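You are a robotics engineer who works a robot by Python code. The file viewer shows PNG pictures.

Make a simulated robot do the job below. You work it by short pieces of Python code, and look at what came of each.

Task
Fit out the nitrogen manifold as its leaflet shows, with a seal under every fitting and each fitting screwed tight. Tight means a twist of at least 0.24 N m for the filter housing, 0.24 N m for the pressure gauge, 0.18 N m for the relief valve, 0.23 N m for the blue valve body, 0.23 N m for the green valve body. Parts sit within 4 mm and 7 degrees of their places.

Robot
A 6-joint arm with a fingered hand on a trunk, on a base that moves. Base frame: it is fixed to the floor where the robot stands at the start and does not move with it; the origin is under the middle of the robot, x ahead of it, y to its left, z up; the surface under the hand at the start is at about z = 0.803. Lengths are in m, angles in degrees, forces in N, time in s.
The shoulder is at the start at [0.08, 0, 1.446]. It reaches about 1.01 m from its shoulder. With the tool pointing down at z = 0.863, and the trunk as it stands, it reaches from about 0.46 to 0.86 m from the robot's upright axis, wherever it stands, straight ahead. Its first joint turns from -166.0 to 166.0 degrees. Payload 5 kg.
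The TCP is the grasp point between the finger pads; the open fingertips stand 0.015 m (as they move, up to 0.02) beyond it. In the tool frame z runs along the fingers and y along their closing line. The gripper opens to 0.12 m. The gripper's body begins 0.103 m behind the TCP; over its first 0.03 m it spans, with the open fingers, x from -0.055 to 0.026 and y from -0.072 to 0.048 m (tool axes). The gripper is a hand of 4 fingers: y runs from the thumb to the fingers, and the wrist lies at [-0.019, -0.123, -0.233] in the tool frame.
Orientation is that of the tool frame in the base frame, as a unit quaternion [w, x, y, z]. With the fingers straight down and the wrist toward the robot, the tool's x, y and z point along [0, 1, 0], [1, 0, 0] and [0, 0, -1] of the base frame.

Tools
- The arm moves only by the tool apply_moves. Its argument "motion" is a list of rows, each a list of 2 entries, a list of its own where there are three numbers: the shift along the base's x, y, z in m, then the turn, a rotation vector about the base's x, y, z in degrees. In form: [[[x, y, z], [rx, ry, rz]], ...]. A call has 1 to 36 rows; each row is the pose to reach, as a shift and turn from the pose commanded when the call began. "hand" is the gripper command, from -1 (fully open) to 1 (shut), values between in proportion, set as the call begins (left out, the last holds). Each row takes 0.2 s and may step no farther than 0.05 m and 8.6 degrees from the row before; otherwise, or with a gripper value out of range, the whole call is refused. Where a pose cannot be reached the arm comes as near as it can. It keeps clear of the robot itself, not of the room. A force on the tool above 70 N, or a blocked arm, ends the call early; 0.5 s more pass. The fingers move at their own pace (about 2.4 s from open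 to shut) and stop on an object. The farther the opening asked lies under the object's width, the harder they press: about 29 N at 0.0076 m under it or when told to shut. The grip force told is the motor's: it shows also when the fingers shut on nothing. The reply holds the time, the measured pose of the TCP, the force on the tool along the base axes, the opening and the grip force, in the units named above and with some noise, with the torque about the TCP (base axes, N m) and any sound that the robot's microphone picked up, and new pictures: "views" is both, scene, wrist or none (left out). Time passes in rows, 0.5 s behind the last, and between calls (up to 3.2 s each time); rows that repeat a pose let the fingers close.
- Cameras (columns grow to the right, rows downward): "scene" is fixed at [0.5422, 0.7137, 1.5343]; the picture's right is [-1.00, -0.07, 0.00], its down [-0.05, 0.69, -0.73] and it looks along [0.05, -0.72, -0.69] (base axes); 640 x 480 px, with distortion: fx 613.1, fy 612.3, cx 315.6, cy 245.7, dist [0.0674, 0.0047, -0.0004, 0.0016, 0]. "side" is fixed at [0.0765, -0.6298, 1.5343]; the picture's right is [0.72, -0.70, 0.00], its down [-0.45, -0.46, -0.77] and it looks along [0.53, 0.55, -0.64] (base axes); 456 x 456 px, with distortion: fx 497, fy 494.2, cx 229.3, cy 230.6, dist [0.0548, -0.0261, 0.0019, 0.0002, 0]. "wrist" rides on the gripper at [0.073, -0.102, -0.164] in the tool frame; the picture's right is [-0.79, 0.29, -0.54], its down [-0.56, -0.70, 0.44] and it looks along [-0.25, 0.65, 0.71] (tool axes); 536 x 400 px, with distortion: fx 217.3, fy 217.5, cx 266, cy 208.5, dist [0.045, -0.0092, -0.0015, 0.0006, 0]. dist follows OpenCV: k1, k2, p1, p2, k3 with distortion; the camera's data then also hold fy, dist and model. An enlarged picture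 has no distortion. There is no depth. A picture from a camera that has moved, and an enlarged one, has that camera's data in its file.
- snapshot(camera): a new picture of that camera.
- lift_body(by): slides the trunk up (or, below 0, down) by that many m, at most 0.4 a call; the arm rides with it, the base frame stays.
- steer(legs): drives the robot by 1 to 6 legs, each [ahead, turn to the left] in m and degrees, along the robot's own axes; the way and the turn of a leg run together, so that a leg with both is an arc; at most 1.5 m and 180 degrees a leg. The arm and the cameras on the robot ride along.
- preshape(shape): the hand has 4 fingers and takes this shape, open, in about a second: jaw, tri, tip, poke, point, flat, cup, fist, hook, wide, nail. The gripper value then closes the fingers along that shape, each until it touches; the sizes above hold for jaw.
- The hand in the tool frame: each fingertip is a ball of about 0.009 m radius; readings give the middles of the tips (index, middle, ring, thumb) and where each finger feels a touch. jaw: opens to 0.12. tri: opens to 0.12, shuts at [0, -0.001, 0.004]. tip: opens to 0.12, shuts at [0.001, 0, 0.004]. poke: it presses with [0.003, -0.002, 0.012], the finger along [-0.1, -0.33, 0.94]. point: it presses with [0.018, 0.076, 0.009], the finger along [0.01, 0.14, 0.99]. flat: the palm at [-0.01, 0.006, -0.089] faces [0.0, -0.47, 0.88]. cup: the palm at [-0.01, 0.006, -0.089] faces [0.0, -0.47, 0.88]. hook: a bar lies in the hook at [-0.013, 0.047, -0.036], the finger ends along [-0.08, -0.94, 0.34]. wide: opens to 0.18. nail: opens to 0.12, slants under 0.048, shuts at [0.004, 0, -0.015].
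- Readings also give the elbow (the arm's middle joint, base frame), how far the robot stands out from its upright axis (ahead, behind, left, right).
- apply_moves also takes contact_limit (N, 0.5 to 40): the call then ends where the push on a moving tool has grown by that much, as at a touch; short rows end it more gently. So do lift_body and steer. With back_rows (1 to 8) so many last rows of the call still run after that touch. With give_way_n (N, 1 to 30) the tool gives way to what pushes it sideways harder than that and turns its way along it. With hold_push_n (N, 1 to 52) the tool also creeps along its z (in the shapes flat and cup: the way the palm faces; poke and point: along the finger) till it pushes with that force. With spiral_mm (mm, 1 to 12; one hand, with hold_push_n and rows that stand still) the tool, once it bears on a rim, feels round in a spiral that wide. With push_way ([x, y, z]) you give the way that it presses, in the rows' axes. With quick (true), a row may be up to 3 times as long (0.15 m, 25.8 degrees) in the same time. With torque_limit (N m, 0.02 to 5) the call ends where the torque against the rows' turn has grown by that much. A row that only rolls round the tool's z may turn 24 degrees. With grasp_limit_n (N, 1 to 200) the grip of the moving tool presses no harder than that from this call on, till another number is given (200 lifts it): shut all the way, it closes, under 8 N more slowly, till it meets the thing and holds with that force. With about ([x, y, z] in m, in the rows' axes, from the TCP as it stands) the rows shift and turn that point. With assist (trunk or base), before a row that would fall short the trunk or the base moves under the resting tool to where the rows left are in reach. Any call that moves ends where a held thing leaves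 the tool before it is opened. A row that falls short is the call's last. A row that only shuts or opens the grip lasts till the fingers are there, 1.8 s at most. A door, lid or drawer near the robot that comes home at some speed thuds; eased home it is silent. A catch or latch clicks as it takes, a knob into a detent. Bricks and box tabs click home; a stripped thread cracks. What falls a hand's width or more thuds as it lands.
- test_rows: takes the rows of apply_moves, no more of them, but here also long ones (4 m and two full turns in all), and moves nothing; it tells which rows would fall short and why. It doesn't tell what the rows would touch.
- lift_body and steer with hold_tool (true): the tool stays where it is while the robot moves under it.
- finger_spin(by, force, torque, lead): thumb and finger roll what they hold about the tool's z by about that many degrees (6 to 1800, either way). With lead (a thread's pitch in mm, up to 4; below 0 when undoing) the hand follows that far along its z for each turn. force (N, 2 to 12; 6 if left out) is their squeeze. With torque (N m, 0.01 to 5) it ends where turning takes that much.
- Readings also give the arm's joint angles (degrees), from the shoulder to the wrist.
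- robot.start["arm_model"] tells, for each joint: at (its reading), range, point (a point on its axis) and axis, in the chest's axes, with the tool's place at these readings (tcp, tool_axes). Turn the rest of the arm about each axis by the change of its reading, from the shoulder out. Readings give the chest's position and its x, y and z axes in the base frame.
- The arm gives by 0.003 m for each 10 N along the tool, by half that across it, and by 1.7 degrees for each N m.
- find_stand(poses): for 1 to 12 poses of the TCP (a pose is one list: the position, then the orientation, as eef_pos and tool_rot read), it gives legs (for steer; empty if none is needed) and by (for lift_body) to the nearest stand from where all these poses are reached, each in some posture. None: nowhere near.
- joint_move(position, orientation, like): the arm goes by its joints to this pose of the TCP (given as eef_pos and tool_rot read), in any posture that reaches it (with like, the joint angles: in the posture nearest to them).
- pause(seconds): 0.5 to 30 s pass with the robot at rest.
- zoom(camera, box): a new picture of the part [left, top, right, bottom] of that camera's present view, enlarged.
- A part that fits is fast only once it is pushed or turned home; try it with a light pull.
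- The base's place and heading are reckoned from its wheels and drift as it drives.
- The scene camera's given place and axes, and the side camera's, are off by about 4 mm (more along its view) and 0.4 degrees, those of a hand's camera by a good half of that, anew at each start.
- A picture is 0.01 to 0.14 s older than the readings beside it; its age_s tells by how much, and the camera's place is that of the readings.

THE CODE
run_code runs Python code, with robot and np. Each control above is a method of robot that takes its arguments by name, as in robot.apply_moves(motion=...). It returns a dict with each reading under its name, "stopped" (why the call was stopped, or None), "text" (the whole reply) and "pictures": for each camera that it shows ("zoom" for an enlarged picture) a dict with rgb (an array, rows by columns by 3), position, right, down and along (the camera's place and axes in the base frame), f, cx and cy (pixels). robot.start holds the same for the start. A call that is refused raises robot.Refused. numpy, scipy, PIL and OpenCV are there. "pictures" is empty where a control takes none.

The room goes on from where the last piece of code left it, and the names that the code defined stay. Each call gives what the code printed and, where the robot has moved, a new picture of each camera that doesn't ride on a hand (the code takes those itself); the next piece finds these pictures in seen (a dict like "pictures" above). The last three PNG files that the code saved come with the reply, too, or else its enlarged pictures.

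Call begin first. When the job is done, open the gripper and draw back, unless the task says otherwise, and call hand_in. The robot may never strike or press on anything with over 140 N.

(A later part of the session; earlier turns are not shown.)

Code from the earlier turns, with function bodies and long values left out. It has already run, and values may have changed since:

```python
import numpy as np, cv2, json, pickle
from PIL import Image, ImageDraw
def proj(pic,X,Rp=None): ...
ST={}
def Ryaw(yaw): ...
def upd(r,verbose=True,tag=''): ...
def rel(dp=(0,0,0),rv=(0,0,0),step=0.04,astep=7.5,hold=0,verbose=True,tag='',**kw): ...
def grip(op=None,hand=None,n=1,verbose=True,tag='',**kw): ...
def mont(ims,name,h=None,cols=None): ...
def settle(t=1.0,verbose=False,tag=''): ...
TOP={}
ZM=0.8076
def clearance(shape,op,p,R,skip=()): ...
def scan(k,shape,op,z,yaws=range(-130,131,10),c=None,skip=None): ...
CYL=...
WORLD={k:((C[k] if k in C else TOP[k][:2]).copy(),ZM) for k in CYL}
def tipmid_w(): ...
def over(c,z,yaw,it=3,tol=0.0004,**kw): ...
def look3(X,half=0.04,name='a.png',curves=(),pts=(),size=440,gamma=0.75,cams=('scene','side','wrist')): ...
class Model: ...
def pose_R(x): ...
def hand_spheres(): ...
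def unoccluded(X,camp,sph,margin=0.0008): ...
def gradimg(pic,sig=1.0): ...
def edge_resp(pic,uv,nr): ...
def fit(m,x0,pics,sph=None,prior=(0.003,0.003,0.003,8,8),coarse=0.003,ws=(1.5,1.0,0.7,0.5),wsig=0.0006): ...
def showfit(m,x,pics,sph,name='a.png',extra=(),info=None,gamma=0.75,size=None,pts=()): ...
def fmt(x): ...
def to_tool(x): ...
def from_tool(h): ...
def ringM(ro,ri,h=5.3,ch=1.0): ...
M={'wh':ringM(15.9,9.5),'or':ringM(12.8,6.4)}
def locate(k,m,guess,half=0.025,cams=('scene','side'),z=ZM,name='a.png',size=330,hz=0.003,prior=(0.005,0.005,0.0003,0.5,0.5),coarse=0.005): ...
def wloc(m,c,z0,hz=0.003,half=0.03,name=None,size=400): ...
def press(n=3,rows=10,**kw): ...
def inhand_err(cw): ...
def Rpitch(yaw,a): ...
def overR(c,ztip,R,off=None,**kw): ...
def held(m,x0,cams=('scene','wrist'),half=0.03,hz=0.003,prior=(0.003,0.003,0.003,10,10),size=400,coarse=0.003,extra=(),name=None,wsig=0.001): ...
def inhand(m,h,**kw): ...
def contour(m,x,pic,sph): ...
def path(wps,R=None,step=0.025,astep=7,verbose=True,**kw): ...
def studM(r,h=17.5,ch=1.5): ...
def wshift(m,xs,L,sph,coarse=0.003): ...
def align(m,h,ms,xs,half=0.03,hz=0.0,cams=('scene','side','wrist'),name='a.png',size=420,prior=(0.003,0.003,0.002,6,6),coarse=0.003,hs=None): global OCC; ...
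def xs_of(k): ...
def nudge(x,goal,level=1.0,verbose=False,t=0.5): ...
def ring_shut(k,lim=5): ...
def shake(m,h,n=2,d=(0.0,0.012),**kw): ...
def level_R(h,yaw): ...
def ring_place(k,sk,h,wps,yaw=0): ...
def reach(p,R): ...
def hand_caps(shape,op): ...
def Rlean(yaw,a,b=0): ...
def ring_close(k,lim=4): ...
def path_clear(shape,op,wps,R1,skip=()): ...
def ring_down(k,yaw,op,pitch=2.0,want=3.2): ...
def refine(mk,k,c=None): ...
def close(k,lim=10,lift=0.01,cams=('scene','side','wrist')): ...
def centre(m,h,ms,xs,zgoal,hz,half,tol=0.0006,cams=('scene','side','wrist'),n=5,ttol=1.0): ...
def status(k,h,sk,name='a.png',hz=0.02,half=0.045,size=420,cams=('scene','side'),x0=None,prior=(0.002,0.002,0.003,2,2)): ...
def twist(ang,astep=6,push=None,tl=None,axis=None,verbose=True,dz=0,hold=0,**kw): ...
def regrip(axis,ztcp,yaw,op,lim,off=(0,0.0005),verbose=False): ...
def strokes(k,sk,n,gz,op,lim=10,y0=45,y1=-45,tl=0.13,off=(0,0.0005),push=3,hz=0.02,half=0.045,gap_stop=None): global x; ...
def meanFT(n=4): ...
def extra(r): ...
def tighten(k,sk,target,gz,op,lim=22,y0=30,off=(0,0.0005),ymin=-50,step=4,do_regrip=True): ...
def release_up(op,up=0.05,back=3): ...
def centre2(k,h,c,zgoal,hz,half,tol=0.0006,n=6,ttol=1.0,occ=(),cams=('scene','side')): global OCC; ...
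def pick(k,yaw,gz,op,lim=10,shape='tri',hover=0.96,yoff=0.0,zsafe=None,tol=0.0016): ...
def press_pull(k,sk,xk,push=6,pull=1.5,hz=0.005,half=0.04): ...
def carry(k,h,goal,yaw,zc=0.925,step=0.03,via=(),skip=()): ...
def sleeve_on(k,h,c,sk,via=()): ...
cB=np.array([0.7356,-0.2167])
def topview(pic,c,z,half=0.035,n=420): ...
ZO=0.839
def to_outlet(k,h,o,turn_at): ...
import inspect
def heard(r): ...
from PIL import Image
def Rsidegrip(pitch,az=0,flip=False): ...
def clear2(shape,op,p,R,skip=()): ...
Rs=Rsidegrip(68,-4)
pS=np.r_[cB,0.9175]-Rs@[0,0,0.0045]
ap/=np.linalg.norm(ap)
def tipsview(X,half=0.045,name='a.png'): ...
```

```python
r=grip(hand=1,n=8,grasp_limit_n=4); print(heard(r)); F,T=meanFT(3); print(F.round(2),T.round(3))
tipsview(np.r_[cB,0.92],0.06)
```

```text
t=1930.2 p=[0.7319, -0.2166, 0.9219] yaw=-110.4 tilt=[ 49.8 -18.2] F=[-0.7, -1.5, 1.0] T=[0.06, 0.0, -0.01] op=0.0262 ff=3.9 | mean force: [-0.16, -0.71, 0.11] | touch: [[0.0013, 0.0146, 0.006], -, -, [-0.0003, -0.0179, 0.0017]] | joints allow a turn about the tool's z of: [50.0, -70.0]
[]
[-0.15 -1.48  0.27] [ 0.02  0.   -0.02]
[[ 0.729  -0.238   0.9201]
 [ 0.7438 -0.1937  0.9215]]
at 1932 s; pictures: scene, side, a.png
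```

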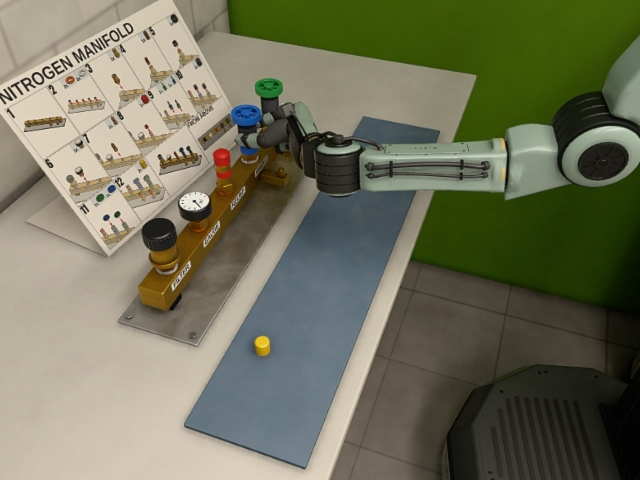

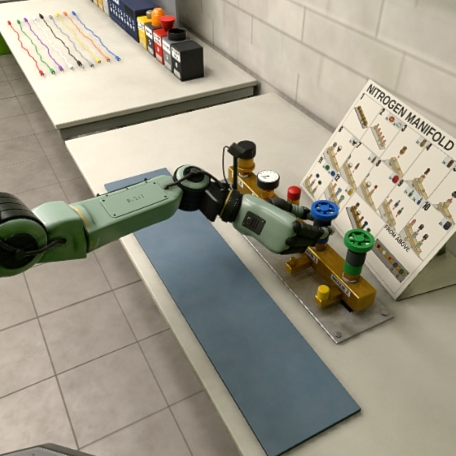

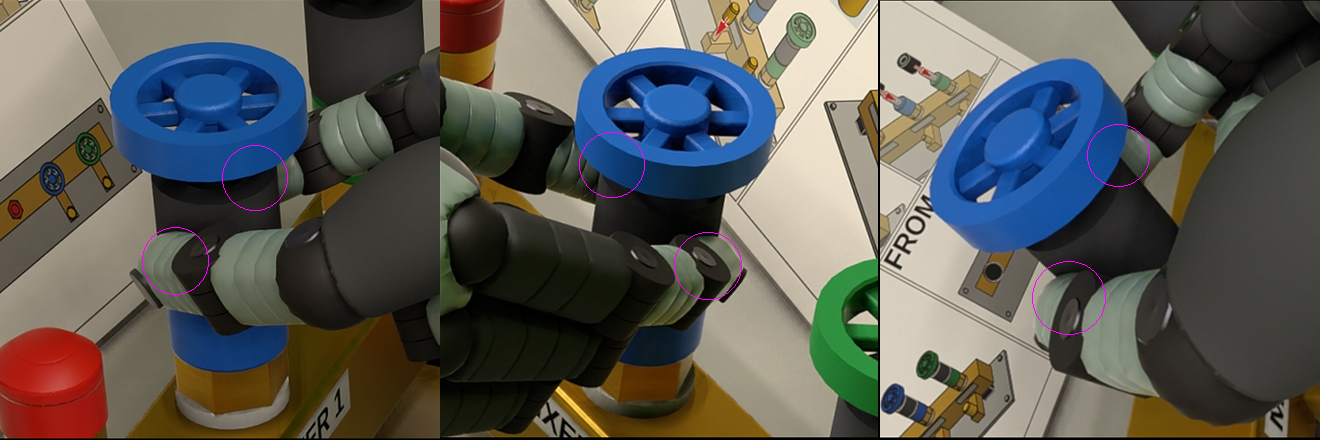

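```python
rel([-0.0002,-0.0006,0],verbose=False)
r=grip(hand=1,n=4,grasp_limit_n=16); print(heard(r))
def stepdown(dz,Fmax,n=14):
    tot=0
    for i in range(n):
        r=rel([0,0,dz],verbose=False); hh=heard(r); tot+=dz
        F,T=meanFT(1); hh+=heard(ST['r'])
        print(np.round(ST['p'],4),F.round(1),T.round(2),ST['r']['opening'],hh,r['stopped'])
        if hh or F[2]>Fmax or np.hypot(F[0],F[1])>7 or ST['r']['opening']<0.02: break
    return tot
tot=stepdown(-0.001,15.5); print(tot)
tipsview(np.r_[cB,0.92],0.06)
```

```text
t=1933.0 p=[0.7321, -0.2166, 0.9219] yaw=-110.1 tilt=[ 49.8 -18.2] F=[0.3, -0.4, 0.5] T=[-0.02, -0.01, 0.0] op=0.0244 ff=15.6 | mean force: [0.04, -1.12, 0.24] | touch: [[0.0006, 0.0151, 0.0061], -, -, [0.0001, -0.0179, 0.002]] | joints allow a turn about the tool's z of: [50.0, -70.0]
[]
[ 0.7322 -0.2166  0.9215] [0.  0.1 3.6] [-0.04 -0.02 -0.02] 0.0244 [] None
[ 0.7329 -0.2161  0.9204] [-0.4 -0.4  4.2] [-0.09 -0.02 -0.01] 0.0244 [] None
[ 0.7329 -0.216   0.9202] [-0.  -0.6  5.6] [-0.05 -0.04  0.03] 0.0244 [] None
[ 0.7327 -0.216   0.9199] [ 0.2 -2.   5.9] [0.   0.   0.03] 0.0244 [] None
[ 0.7321 -0.2162  0.9189] [-0.  -1.4  7.4] [-0.03 -0.01 -0.01] 0.0244 [] None
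[ 0.732  -0.2161  0.9186] [-0.4 -2.7  9.1] [-0.01 -0.04  0.02] 0.0244 [] None
[ 0.7322 -0.2159  0.9198] [-0.4 -2.9 10.8] [-0.05 -0.02 -0.01] 0.0251 [] None
[ 0.7322 -0.2161  0.9198] [-0.6 -1.6 11.1] [-0.03 -0.07  0.02] 0.0252 [] None
[ 0.7324 -0.2162  0.9196] [-1.7 -1.2 13. ] [-0.03 -0.04  0.02] 0.0254 [] None
[ 0.7318 -0.216   0.9191] [-1.3 -1.5 14.3] [-0.05 -0.02 -0.01] 0.0255 [] None
[ 0.7317 -0.2158  0.919 ] [ 0.  -2.6 14.2] [-0.05 -0.08 -0.05] 0.0252 [] None
[ 0.7316 -0.2154  0.9176] [-0.7 -2.8 15.1] [-0.02 -0.06 -0.04] 0.0251 [] None
[ 0.7314 -0.2158  0.9149] [-1.6 -1.6 14.7] [-0.07 -0.05 -0.05] 0.0239 [] None
[ 0.7314 -0.2147  0.9143] [-1.8 -0.5 15.4] [-0.01 -0.07 -0.06] 0.0245 [] None
-0.014000000000000005
[[ 0.7295 -0.2355  0.9149]
 [ 0.744  -0.1928  0.9166]]
at 1946 s; pictures: scene, side, a.png
```

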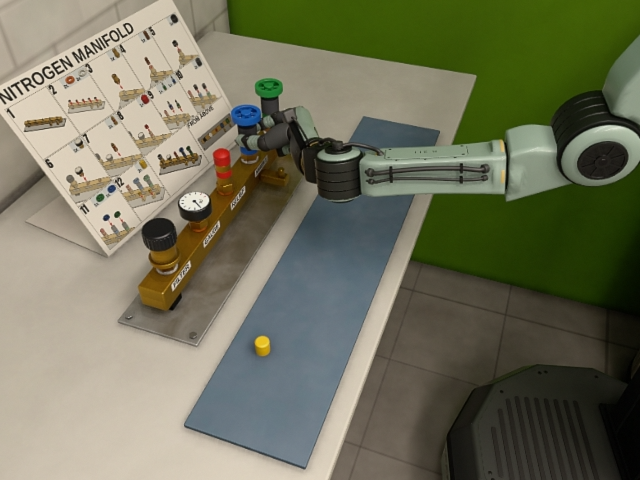

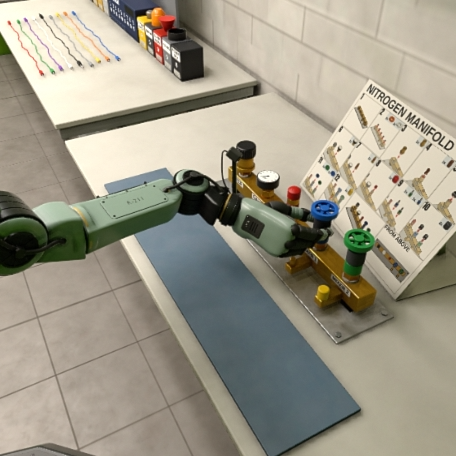

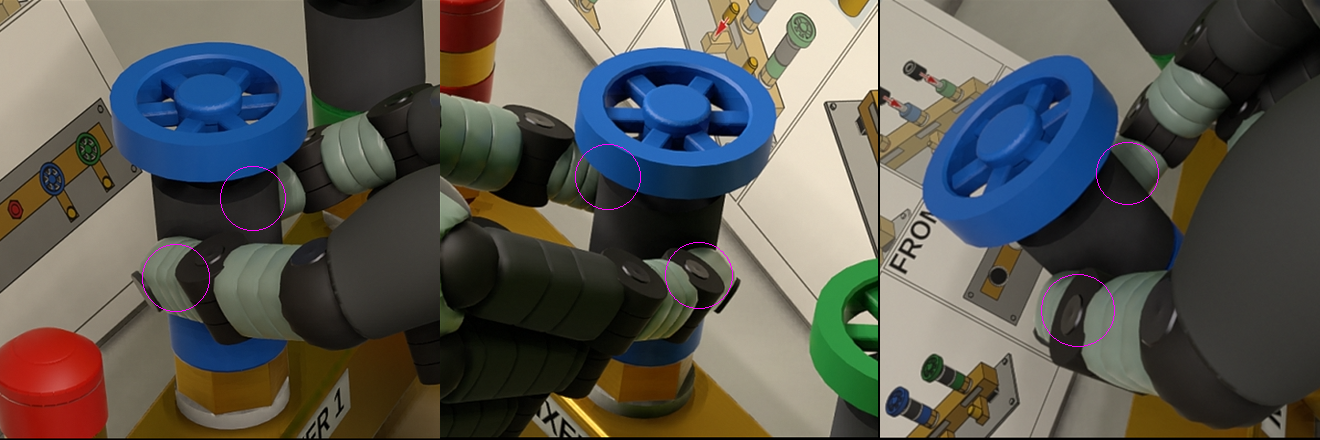

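```python
for i in range(10):
    F,T=meanFT(1)
    if F[2]<2.5: break
    r=rel([0,0,0.002 if F[2]>5 else 0.001],verbose=False); print(F.round(1),heard(r))
print(F.round(1),ST['p'])
r=grip(0.056,grasp_limit_n=8); print(heard(r)); settle(0.5,True)
path([ST['p']-0.07*ap],None,step=0.01,contact_limit=4)
path([ST['p']-0.06*ap+[0,0,0.04]],None,step=0.02,verbose=False); settle(0.5,True)
x1=status('sl1',None,'s4',x0=np.r_[cB,0.906,0,0],hz=0.012,half=0.045,name=None); ims=ST['ims']
x2=status('wheelB',None,'s4',x0=np.r_[cB,0.9413,0,0],hz=0.008,half=0.045,name=None); mont(ims+ST['ims'],'a.png',330,4)
```

```text
[-0.8 -0.6 15.1] []
[-0.7 -0.9 11.9] []
[-0.5 -0.7 10. ] []
[-0.  -0.7  7. ] []
[-0.  -0.3  5.1] []
[ 0.3 -0.9  2.6] []
[ 0.5 -1.6  2. ] [ 0.7319 -0.2159  0.9174]
 t=1953.3 p=[0.7326, -0.2148, 0.9171] yaw=-110.3 tilt=[ 49.8 -18.2] F=[0.8, -0.2, 1.5] T=[0.04, 0.01, 0.02] op=0.0562 ff=0.2 | mean force: [0.16, -0.41, 0.6] | joints allow a turn about the tool's z of: [50.0, -70.0]
[]
 t=1953.8 p=[0.7325, -0.2148, 0.9171] yaw=-110.3 tilt=[ 49.8 -18.2] F=[-0.3, 0.0, 0.5] T=[0.0, -0.06, -0.02] op=0.0562 ff=0.1 | mean force: [-0.11, 0.26, 0.17]
 t=1957.8 p=[0.6665, -0.1905, 0.9177] yaw=-110.3 tilt=[ 49.8 -18.2] F=[-0.4, 1.0, 0.3] T=[0.01, 0.05, 0.0] op=0.0562 ff=0.0 | mean force: [0.0, -0.09, 0.04]
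 t=1960.4 p=[0.6087, -0.1703, 0.9598] yaw=-110.1 tilt=[ 49.8 -18.2] F=[-0.2, 0.4, -0.2] T=[0.0, 0.02, -0.03] op=0.0562 ff=0.0 | mean force: [-0.15, -0.05, -0.15]
   sl1 [0.7358 -0.2155 0.9058] tilt [0.9 0.3] off [0.4 1.4] gap to seal 39.5 {'scene': (183, 0.07), 'side': (181, 0.1)}
   wheelB [0.7358 -0.2166 0.9413] tilt [-0.  -0.2] off [0.4 0.2] gap to seal 75.0 {'scene': (307, 0.11), 'side': (330, 0.11)}
at 1960 s; pictures: scene, side, a.png
```

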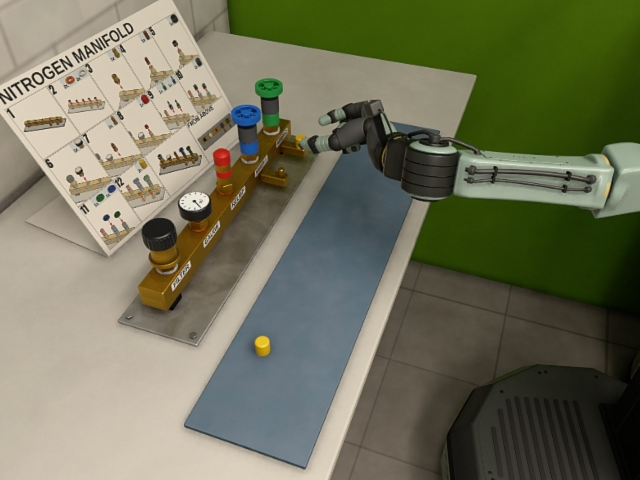

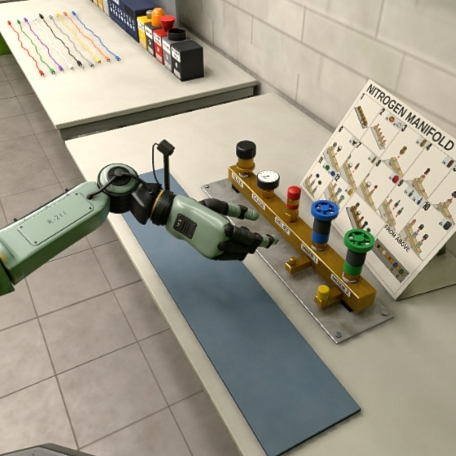

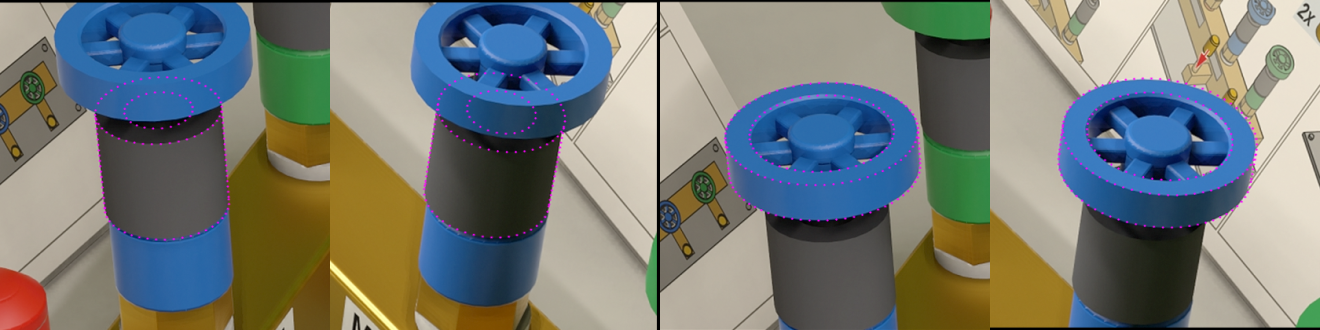

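```python
path([[0.58,-0.15,1.02]],None,step=0.03,verbose=False)
path([[0.58,-0.10,1.02]],Ryaw(-90),step=0.03,verbose=False)
path([[0.62,0.10,1.0]],Ryaw(-20),step=0.035)
scan('y1','tri',0.040,ZM+0.0135+0.0045,yaws=range(-60,21,10))
pick('y1',-20,0.0135,0.040,lim=8,hover=0.96,tol=0.002)
```

```text
STOP t=1965.1 p=[0.5788, -0.1078, 1.0191] yaw=-92.1 tilt=[ 8.  -1.9] F=[0.4, -0.7, 1.1] T=[0.0, 0.0, 0.0] op=0.0562 ff=0.0 | out of reach, approached as far as the arm can: row 12 (row 12: joint 5 at its end (1 is at the shoulder); short by 0.003 m and 3.0 degrees) | joints allow a turn about the tool's z of: [0.0, -160.0]
Traceback (most recent call last):
  File "code127", line 2, in <module>
    path([[0.58,-0.10,1.02]],Ryaw(-90),step=0.03,verbose=False)
    ~~~~^^^^^^^^^^^^^^^^^^^^^^^^^^^^^^^^^^^^^^^^^^^^^^^^^^^^^^^
RuntimeError: None
at 1965 s; pictures: scene, side
```

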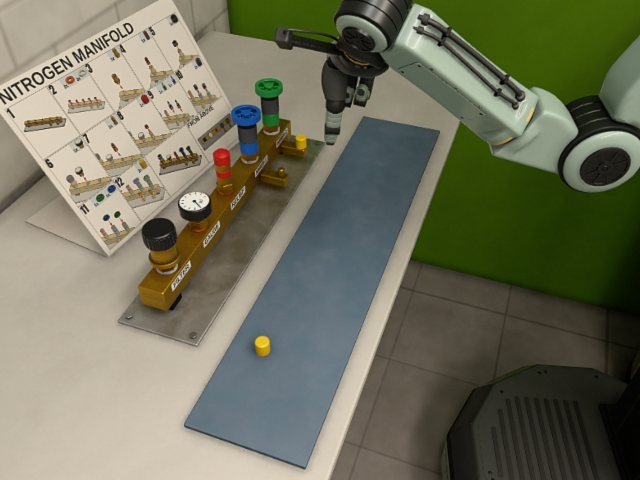

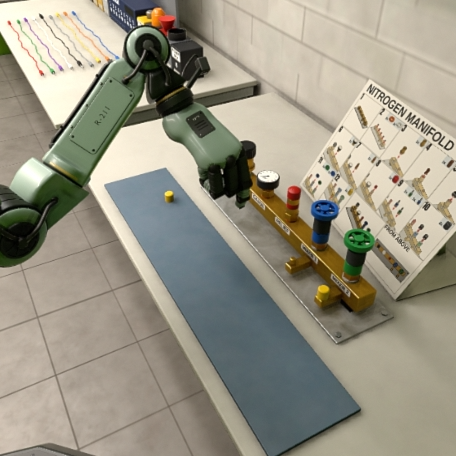

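```python
print(reach([0.62,-0.05,0.97],Ryaw(-60)))
path([[0.62,-0.05,0.97]],Ryaw(-60),step=0.03)
path([[0.63,0.12,0.96]],Ryaw(-20),step=0.035)
scan('y1','tri',0.040,ZM+0.0135+0.0045,yaws=range(-60,21,10))
pick('y1',-20,0.0135,0.040,lim=8,hover=0.95,tol=0.002)
```

```text
every row is in reach

 t=1967.5 p=[0.6212, -0.0499, 0.9699] yaw=-60.0 tilt=[-0.3  0.3] F=[0.0, -0.1, 1.1] T=[0.0, 0.0, 0.0] op=0.0562 ff=0.0 | mean force: [-0.26, -0.28, 0.24]
 t=1970.1 p=[0.6301, 0.1206, 0.9597] yaw=-20.0 tilt=[ 0.2 -0. ] F=[1.1, 0.1, -0.5] T=[-0.02, 0.0, 0.01] op=0.0562 ff=0.0 | mean force: [-0.13, 0.02, -0.06]
y1 tri -60:106 -50:102 -40:99 -30:98 -20:99 -10:99 0:98 10:99 20:99
  wrist sees it off by [ 0.4 -1.5] (152, 0.11)
  wrist sees it off by [ 0.3 -1.9] (166, 0.16)
  part in tool [-0.4  0.8  3.6]
at 1981 s; pictures: scene, side, a.png
```

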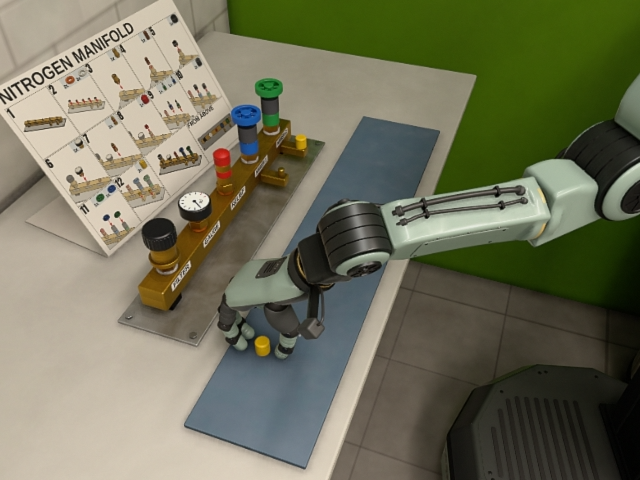

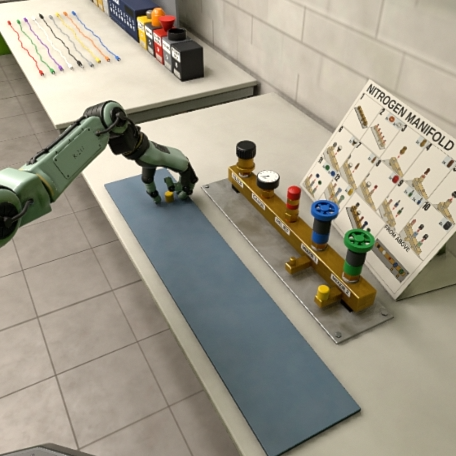

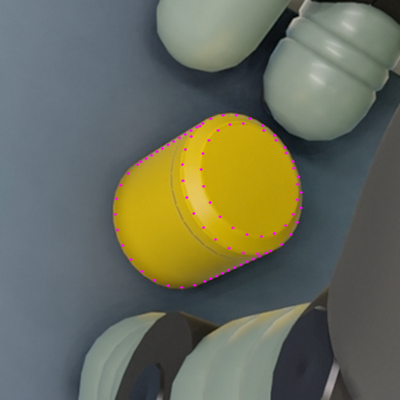

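```python
h=close('y1',8); print(h)
Rh=level_R(h,-104); c=TOP['o1'][:2]
for yw in (-90,-97,-104,-110,-118):
    Rq=level_R(h,yw); print(yw,[clear2('tri',o_,np.r_[c,0.8396]-Rq@h[0],Rq,('y1','nip1'))[1:4] for o_ in (0.012,0.036)], clearance('tri',0.036,np.r_[c,0.8396]-Rq@h[0],Rq,('y1','nip1')), reach(np.r_[c,0.8396]-Rq@h[0],Rq).strip()[:80])
```

```text
t=1983.9 p=[0.6627, 0.176, 0.8246] yaw=-19.6 tilt=[ 0.1 -0.1] F=[0.8, -0.5, 0.8] T=[0.01, -0.02, -0.02] op=0.0092 ff=5.9 | mean force: [0.03, -0.08, 0.25] | touch: [[0.0082, 0.007, 0.0054], [-0.0073, 0.0081, 0.0055], -, [-0.0008, -0.0096, 0.0041]] | joints allow a turn about the tool's z of: [70.0, -120.0]
   [[0.0108, 0.0137, 0.0062], [-0.0117, 0.0139, 0.0049], [-0.0329, -0.0077, -0.0765], [-0.0006, -0.0179, 0.0035]]
  held [0.6596 0.1763 0.8079] tilt [0.8 1.9] {'scene': (115, 0.11), 'side': (90, 0.11), 'wrist': (104, 0.09), 'wsh': [1.7, 0.1]} tool [-0.7 -3.1 16.7] [-0.2  2.2]
 t=1985.6 p=[0.6612, 0.1747, 0.8341] yaw=-19.5 tilt=[-0.1 -0.1] F=[0.2, -1.3, -0.2] T=[0.03, 0.02, 0.04] op=0.0086 ff=7.9 | mean force: [-0.13, -0.18, -0.17] | touch: [[0.008, 0.0068, 0.005], [-0.0068, 0.0088, 0.0055], -, [-0.0009, -0.0099, 0.0036]]
  held [0.6597 0.1760 0.8163] tilt [-0.   1.9] {'scene': (107, 0.11), 'side': (93, 0.07), 'wrist': (103, 0.09), 'wsh': [-0.3, 0.9]} tool [ 0.8 -1.9 17.8] [0.6 1.7]
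(array([ 0.00078486, -0.00186743,  0.01780202]), array([ 0.01027692,  0.03011297, -0.99949367]))
-90 [[(17, 'wheelB'), (24, 'vB'), (25, 'wh2')], [(17, 'wheelB'), (27, 'vB'), (27, 'wh2')]] (0.012196561944434458, 'bar') every row is in reach
-97 [[(19, 'wheelB'), (27, 'vB'), (27, 'wh2')], [(19, 'wheelB'), (31, 'vB'), (31, 'wh2')]] (0.016255536952972646, 'bar') every row is in reach
-104 [[(19, 'wheelB'), (30, 'vB'), (30, 'wh2')], [(19, 'wheelB'), (34, 'wh2'), (35, 'vB')]] (0.019107054082301404, 'wheelB') every row is in reach
-110 [[(19, 'wheelB'), (32, 'wh2'), (33, 'vB')], [(19, 'wheelB'), (38, 'vB'), (38, 'wh2')]] (0.018988757836840155, 'wheelB') every row is in reach
-118 [[(18, 'wheelB'), (35, 'vB'), (35, 'wh2')], [(18, 'wheelB'), (38, 'sl1'), (38, 'vB')]] (0.01787768707752959, 'wheelB') every row is in reach
at 1986 s; pictures: scene, side, a.png
```

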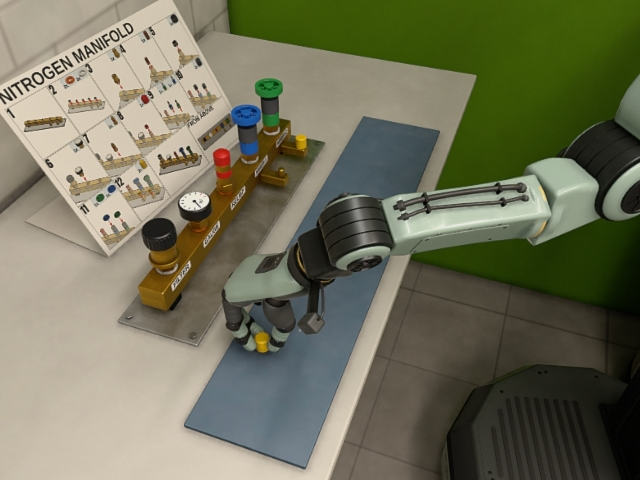

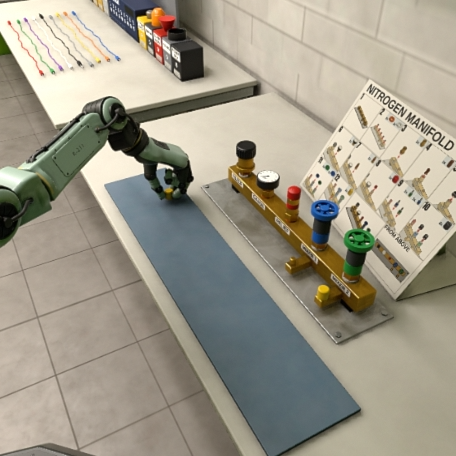

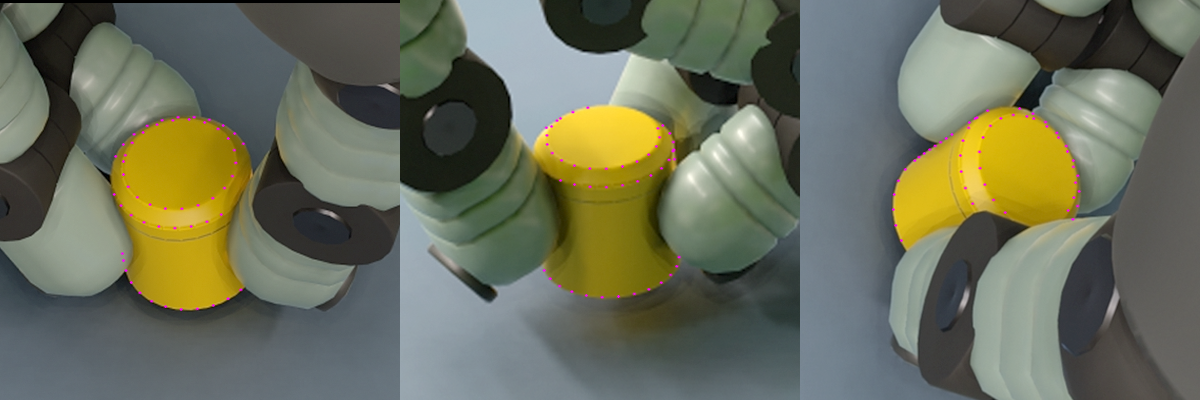

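```python
ta=(0.60,-0.178)
txt=reach(np.r_[ta,0.866]-Rh@h[0],Rh); print(txt)
if 'every row' in txt:
    h=to_outlet('y1',h,'o1',ta)
    settle(0.6)
    xo=np.r_[TOP['o1'][:2],ZO,0,0]
    x=align(M['y'],h,M['nip'],xo,half=0.032,prior=(.003,.003,.002,2,2))
```

```text
every row is in reach

(0.05728873925462292, 'nip1', np.float64(0.97))
  held [0.5988 -0.1790 0.8695] tilt [-0.8  0.5] {'scene': (55, 0.04), 'wrist': (91, 0.07), 'wsh': [-1.4, -0.2]} tool [-1.4 -0.3 14.8] [1.1 1.1]
(0.011628984957460944, 'nip1', np.float64(1.0))
 t=1997.2 p=[0.6767, -0.2012, 0.8792] yaw=-103.9 tilt=[ 0.5 -1.8] F=[-1.1, -0.2, 0.3] T=[-0.02, 0.01, 0.02] op=0.01 ff=7.8 | mean force: [0.09, -0.13, 0.33] | touch: [[0.0077, 0.0071, 0.0051], [-0.0066, 0.009, 0.0034], -, [-0.0016, -0.0094, 0.0043]]
  part [0.6763 -0.2013 0.8624] tilt [ 0.3 -2.3] off [ 0.8 -1.6] {'scene': (55, 0.14), 'wrist': (76, 0.14), 'wsh': [0.0, -0.0], 'tie': {'wrist': (29, 0.09), 'wsh': [-0.3, 1.9]}}
at 1998 s; pictures: scene, side, b.png, a.png
```

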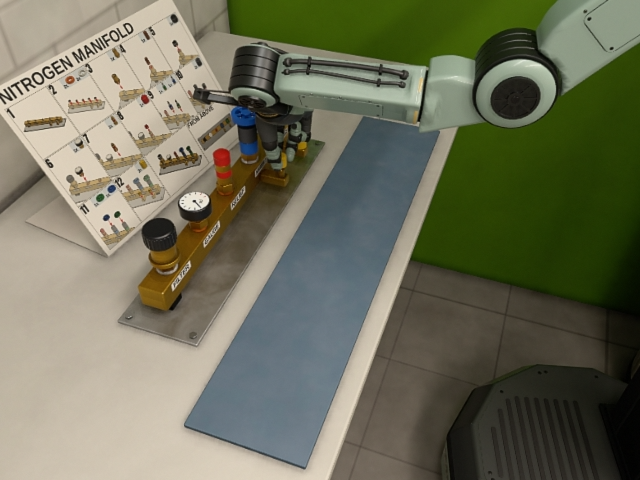

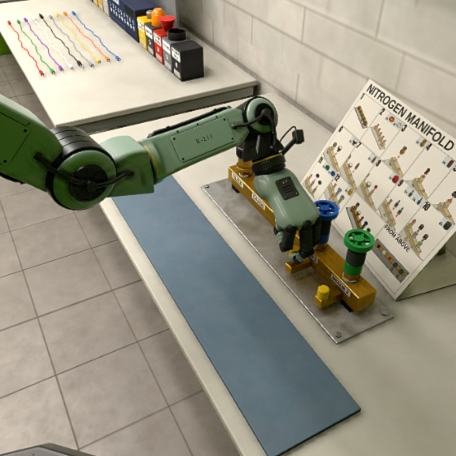

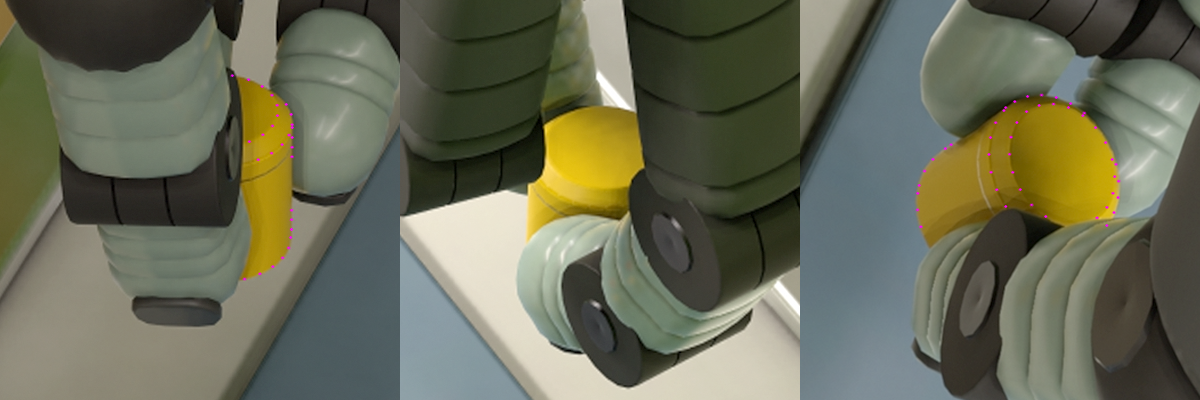

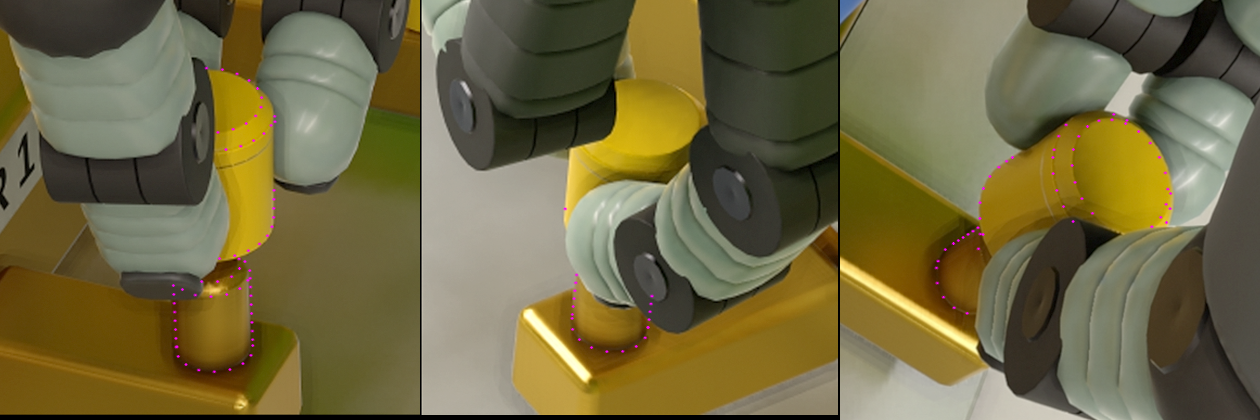

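```python
nudge(x,np.r_[TOP['o1'][:2],0.8585],level=0.35,t=0.8)
x=align(M['y'],h,M['nip'],xo,half=0.032,prior=(.003,.003,.002,2,2))
print(ST['p'],x)
```

```text
part [0.6752 -0.2005 0.8586] tilt [-0.1  1.4] off [-0.3 -0.8] {'scene': (54, 0.08), 'wrist': (83, 0.09), 'wsh': [0.0, -0.0], 'tie': {'wrist': (22, 0.07), 'wsh': [-2.2, 1.3]}}
[ 0.6759 -0.2001  0.8743] [ 0.67524421 -0.2005062   0.8586068  -0.00201813  0.02395915]
at 1999 s; pictures: scene, side, a.png
```

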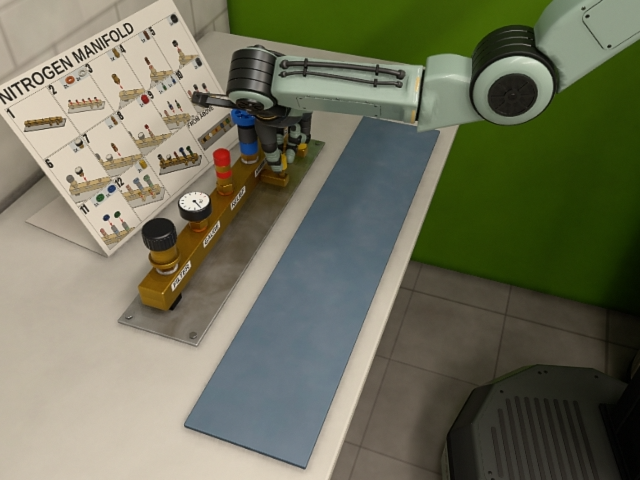

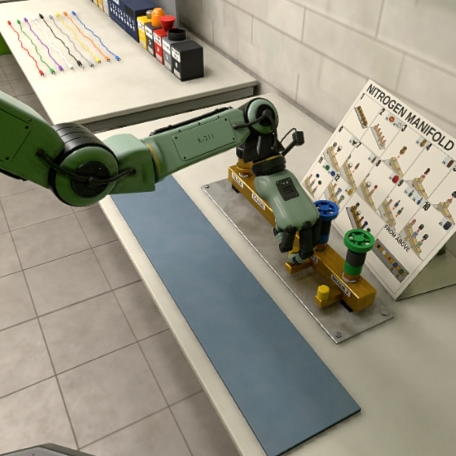

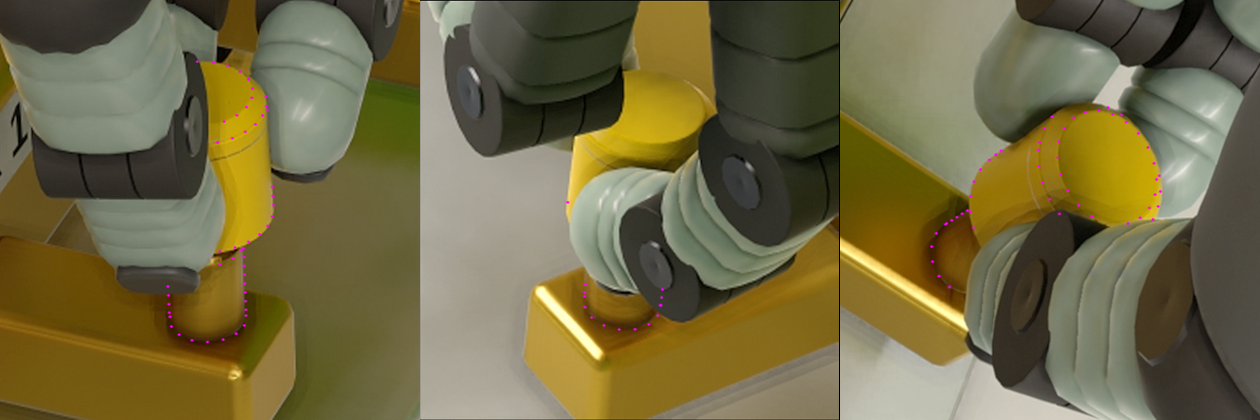

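```python
r=rel([0.0003,0.0005,-0.001],verbose=False)
r=rel([0,0,-0.016],step=0.003,contact_limit=3); print(heard(r))
F,T=meanFT(3); print(F.round(2),T.round(3),ST['p'])
xs=status('y1',h,'o1',hz=0.01,half=0.032,cams=('scene','side','wrist'))
```

```text
t=2001.6 p=[0.6768, -0.1981, 0.8585] yaw=-103.9 tilt=[-0.7 -1.8] F=[0.3, -1.1, -0.1] T=[-0.03, 0.0, 0.0] op=0.0105 ff=7.3 | touch: [[0.0081, 0.0071, 0.0053], [-0.0056, 0.0083, 0.004], -, [-0.0004, -0.0088, 0.0034]] | joints allow a turn about the tool's z of: [20.0, -170.0]
[]
[-0.1  -0.19  0.07] [ 0.    -0.023  0.   ] [ 0.6768 -0.1981  0.8584]
   y1 [0.6752 -0.1981 0.8417] tilt [-0.7  1.6] off [-0.3  1.6] gap to seal -24.6 {'scene': (59, 0.07), 'wrist': (86, 0.11), 'wsh': [-0.9, 0.2]}
at 2003 s; pictures: scene, side, a.png
```

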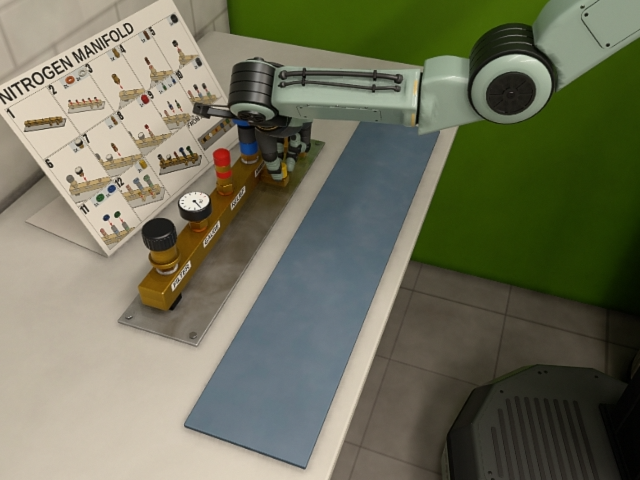

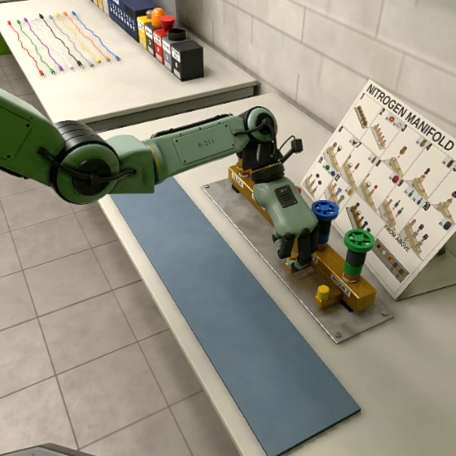

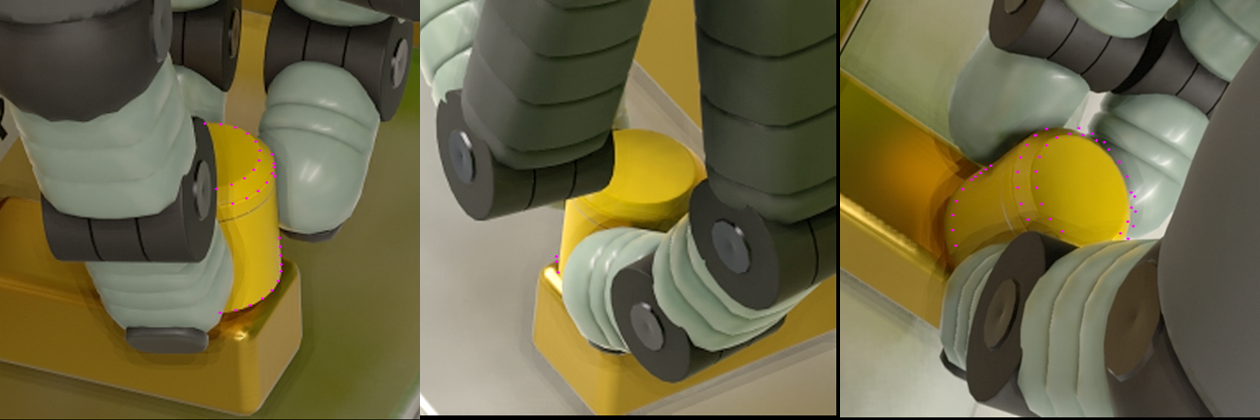

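```python
r=grip(hand=1,n=3,grasp_limit_n=14,verbose=False); print(heard(r))
r=rel([0,-0.0006,-0.0005],verbose=False); print(heard(r))
for n in (4,7,10,13):
    r=press(n,8); print(n,heard(r))
    if heard(r): break
r=robot.pause(seconds=0.6); upd(r,False); print(heard(r))
xs=status('y1',h,'o1',hz=0.01,half=0.032,cams=('scene','side','wrist'),x0=xs)
```

```text
[]
[]
 t=2006.2 p=[0.6771, -0.1982, 0.8562] yaw=-103.9 tilt=[-0.6 -1.9] F=[-0.9, -0.2, 4.4] T=[-0.06, 0.07, 0.03] op=0.0107 ff=13.6 | mean force: [-0.54, 0.01, 3.23] | touch: [[0.0075, 0.007, 0.0036], [-0.0055, 0.0089, 0.007], -, [-0.0016, -0.0087, 0.0033]] | joints allow a turn about the tool's z of: [20.0, -170.0]
4 []
 t=2008.0 p=[0.6772, -0.1985, 0.8558] yaw=-103.9 tilt=[-0.5 -1.9] F=[-1.6, -0.3, 8.2] T=[0.01, 0.04, -0.01] op=0.0113 ff=13.6 | mean force: [-1.42, 0.33, 6.45] | touch: [[0.0085, 0.007, 0.0045], [-0.0065, 0.0089, 0.0081], -, [-0.0015, -0.0084, 0.0027]] | joints allow a turn about the tool's z of: [20.0, -170.0]
7 []
 t=2009.8 p=[0.6761, -0.2006, 0.8546] yaw=-103.9 tilt=[-0.5 -1.9] F=[-3.0, 1.0, 10.3] T=[-0.02, 0.05, -0.03] op=0.0106 ff=13.9 | mean force: [-2.62, 0.94, 9.52] | touch: [[0.0077, 0.0074, 0.004], [-0.0054, 0.009, 0.0079], -, [0.0005, -0.0095, 0.0037]] | joints allow a turn about the tool's z of: [20.0, -170.0] | heard: snap
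10 ['heard: snap']
[]
   y1 [0.6756 -0.1989 0.8400] tilt [-0.3  0.7] off [0.1 0.8] gap to seal -26.3 {'scene': (66, 0.05), 'wrist': (91, 0.12), 'wsh': [-1.8, 1.0]}
at 2010 s; pictures: scene, side, a.png
```

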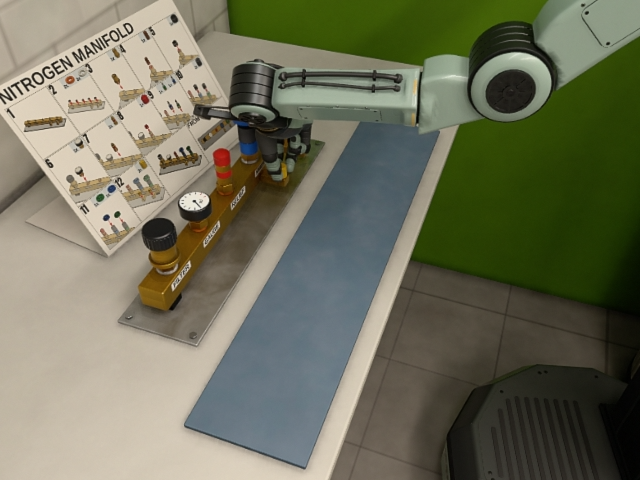

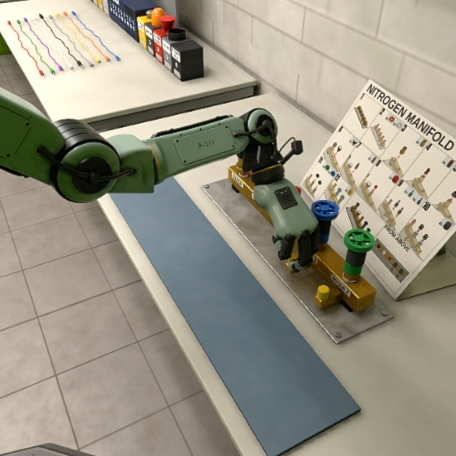

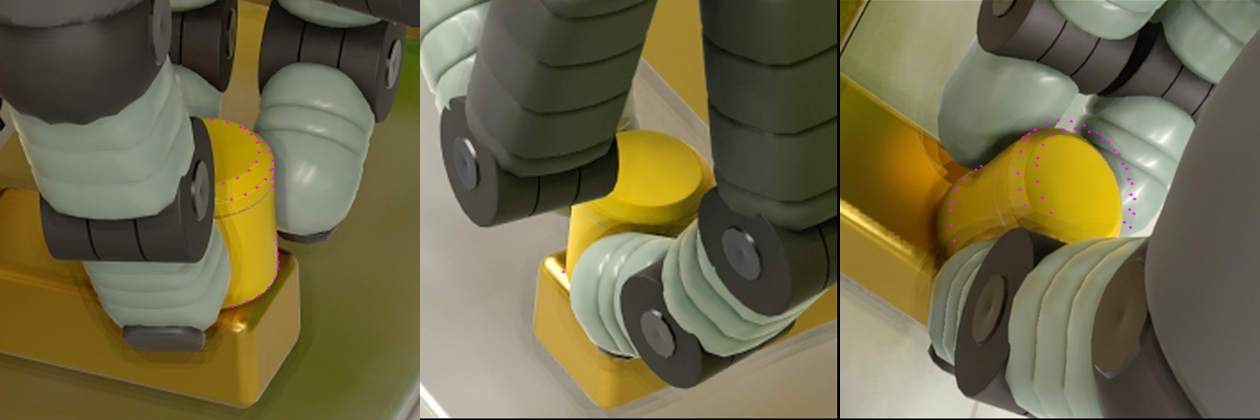

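```python
F,T=meanFT(1)
for i in range(12):
    r=rel([0,0,0.002 if F[2]>4 else 0.001],verbose=False); hh=heard(r)
    F,T=meanFT(1); print(np.round(ST['p'],4),F.round(1),hh,heard(ST['r']))
    if F[2]<-1.3: break
xs=status('y1',h,'o1',hz=0.01,half=0.032,cams=('scene','side','wrist'),x0=xs)
held_ok=F[2]<-1.3 and xs[2]<0.8408
print(held_ok)
if held_ok:
    rel([0,0,-0.001],verbose=False)
    print(path_clear('tri',0.036,[ST['p']+[0,0,0.026],ST['p']+[-0.075,0.02,0.026]],ST['R'],('y1','nip1')))
    r=grip(0.034,grasp_limit_n=8); print(heard(r)); F,T=meanFT(2); print(F.round(2))
    r=rel([0,0,0.027],step=0.008,contact_limit=5); print(heard(r))
    r=rel([-0.075,0.02,0.0],step=0.02,contact_limit=6); print(heard(r))
    WORLD['y1']=(TOP['o1'][:2].copy(),0.8396)
```

```text
[ 0.6761 -0.2006  0.8547] [-2.3  1.   7.7] [] []
[ 0.6756 -0.1998  0.8562] [-1.6  1.2  5.4] [] []
[ 0.6757 -0.1997  0.8565] [-0.6  0.6  2.7] [] []
[ 0.6768 -0.1977  0.8558] [ 0.  -0.1  1. ] [] []
[ 0.6768 -0.198   0.856 ] [-0.1  2.2 -1.6] [] []
   y1 [0.6758 -0.2007 0.8387] tilt [-0.3  1.2] off [ 0.3 -1. ] gap to seal -27.6 {'scene': (42, 0.04), 'wrist': (63, 0.11), 'wsh': [-1.1, 0.3]}
True
(0.015716204103631618, 'wheelB', np.float64(0.0))
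 t=2017.4 p=[0.6769, -0.1982, 0.8554] yaw=-103.9 tilt=[-0.6 -1.8] F=[-0.4, 0.4, 0.0] T=[-0.01, -0.02, -0.02] op=0.0345 ff=0.0 | mean force: [-0.09, 0.44, 0.05] | joints allow a turn about the tool's z of: [20.0, -170.0]
[]
[-0.24  0.11  0.06]
 t=2020.0 p=[0.6753, -0.1986, 0.8827] yaw=-103.9 tilt=[-0.6 -1.8] F=[-0.2, 0.1, -0.4] T=[-0.05, 0.0, 0.02] op=0.0345 ff=0.0 | joints allow a turn about the tool's z of: [20.0, -180.0]
[]
 t=2023.5 p=[0.6028, -0.1795, 0.8837] yaw=-103.9 tilt=[-0.4 -1.8] F=[0.5, 0.3, 0.7] T=[-0.01, 0.01, -0.01] op=0.0345 ff=0.0 | joints allow a turn about the tool's z of: [30.0, -260.0]
[]
at 2024 s; pictures: scene, side, a.png
```

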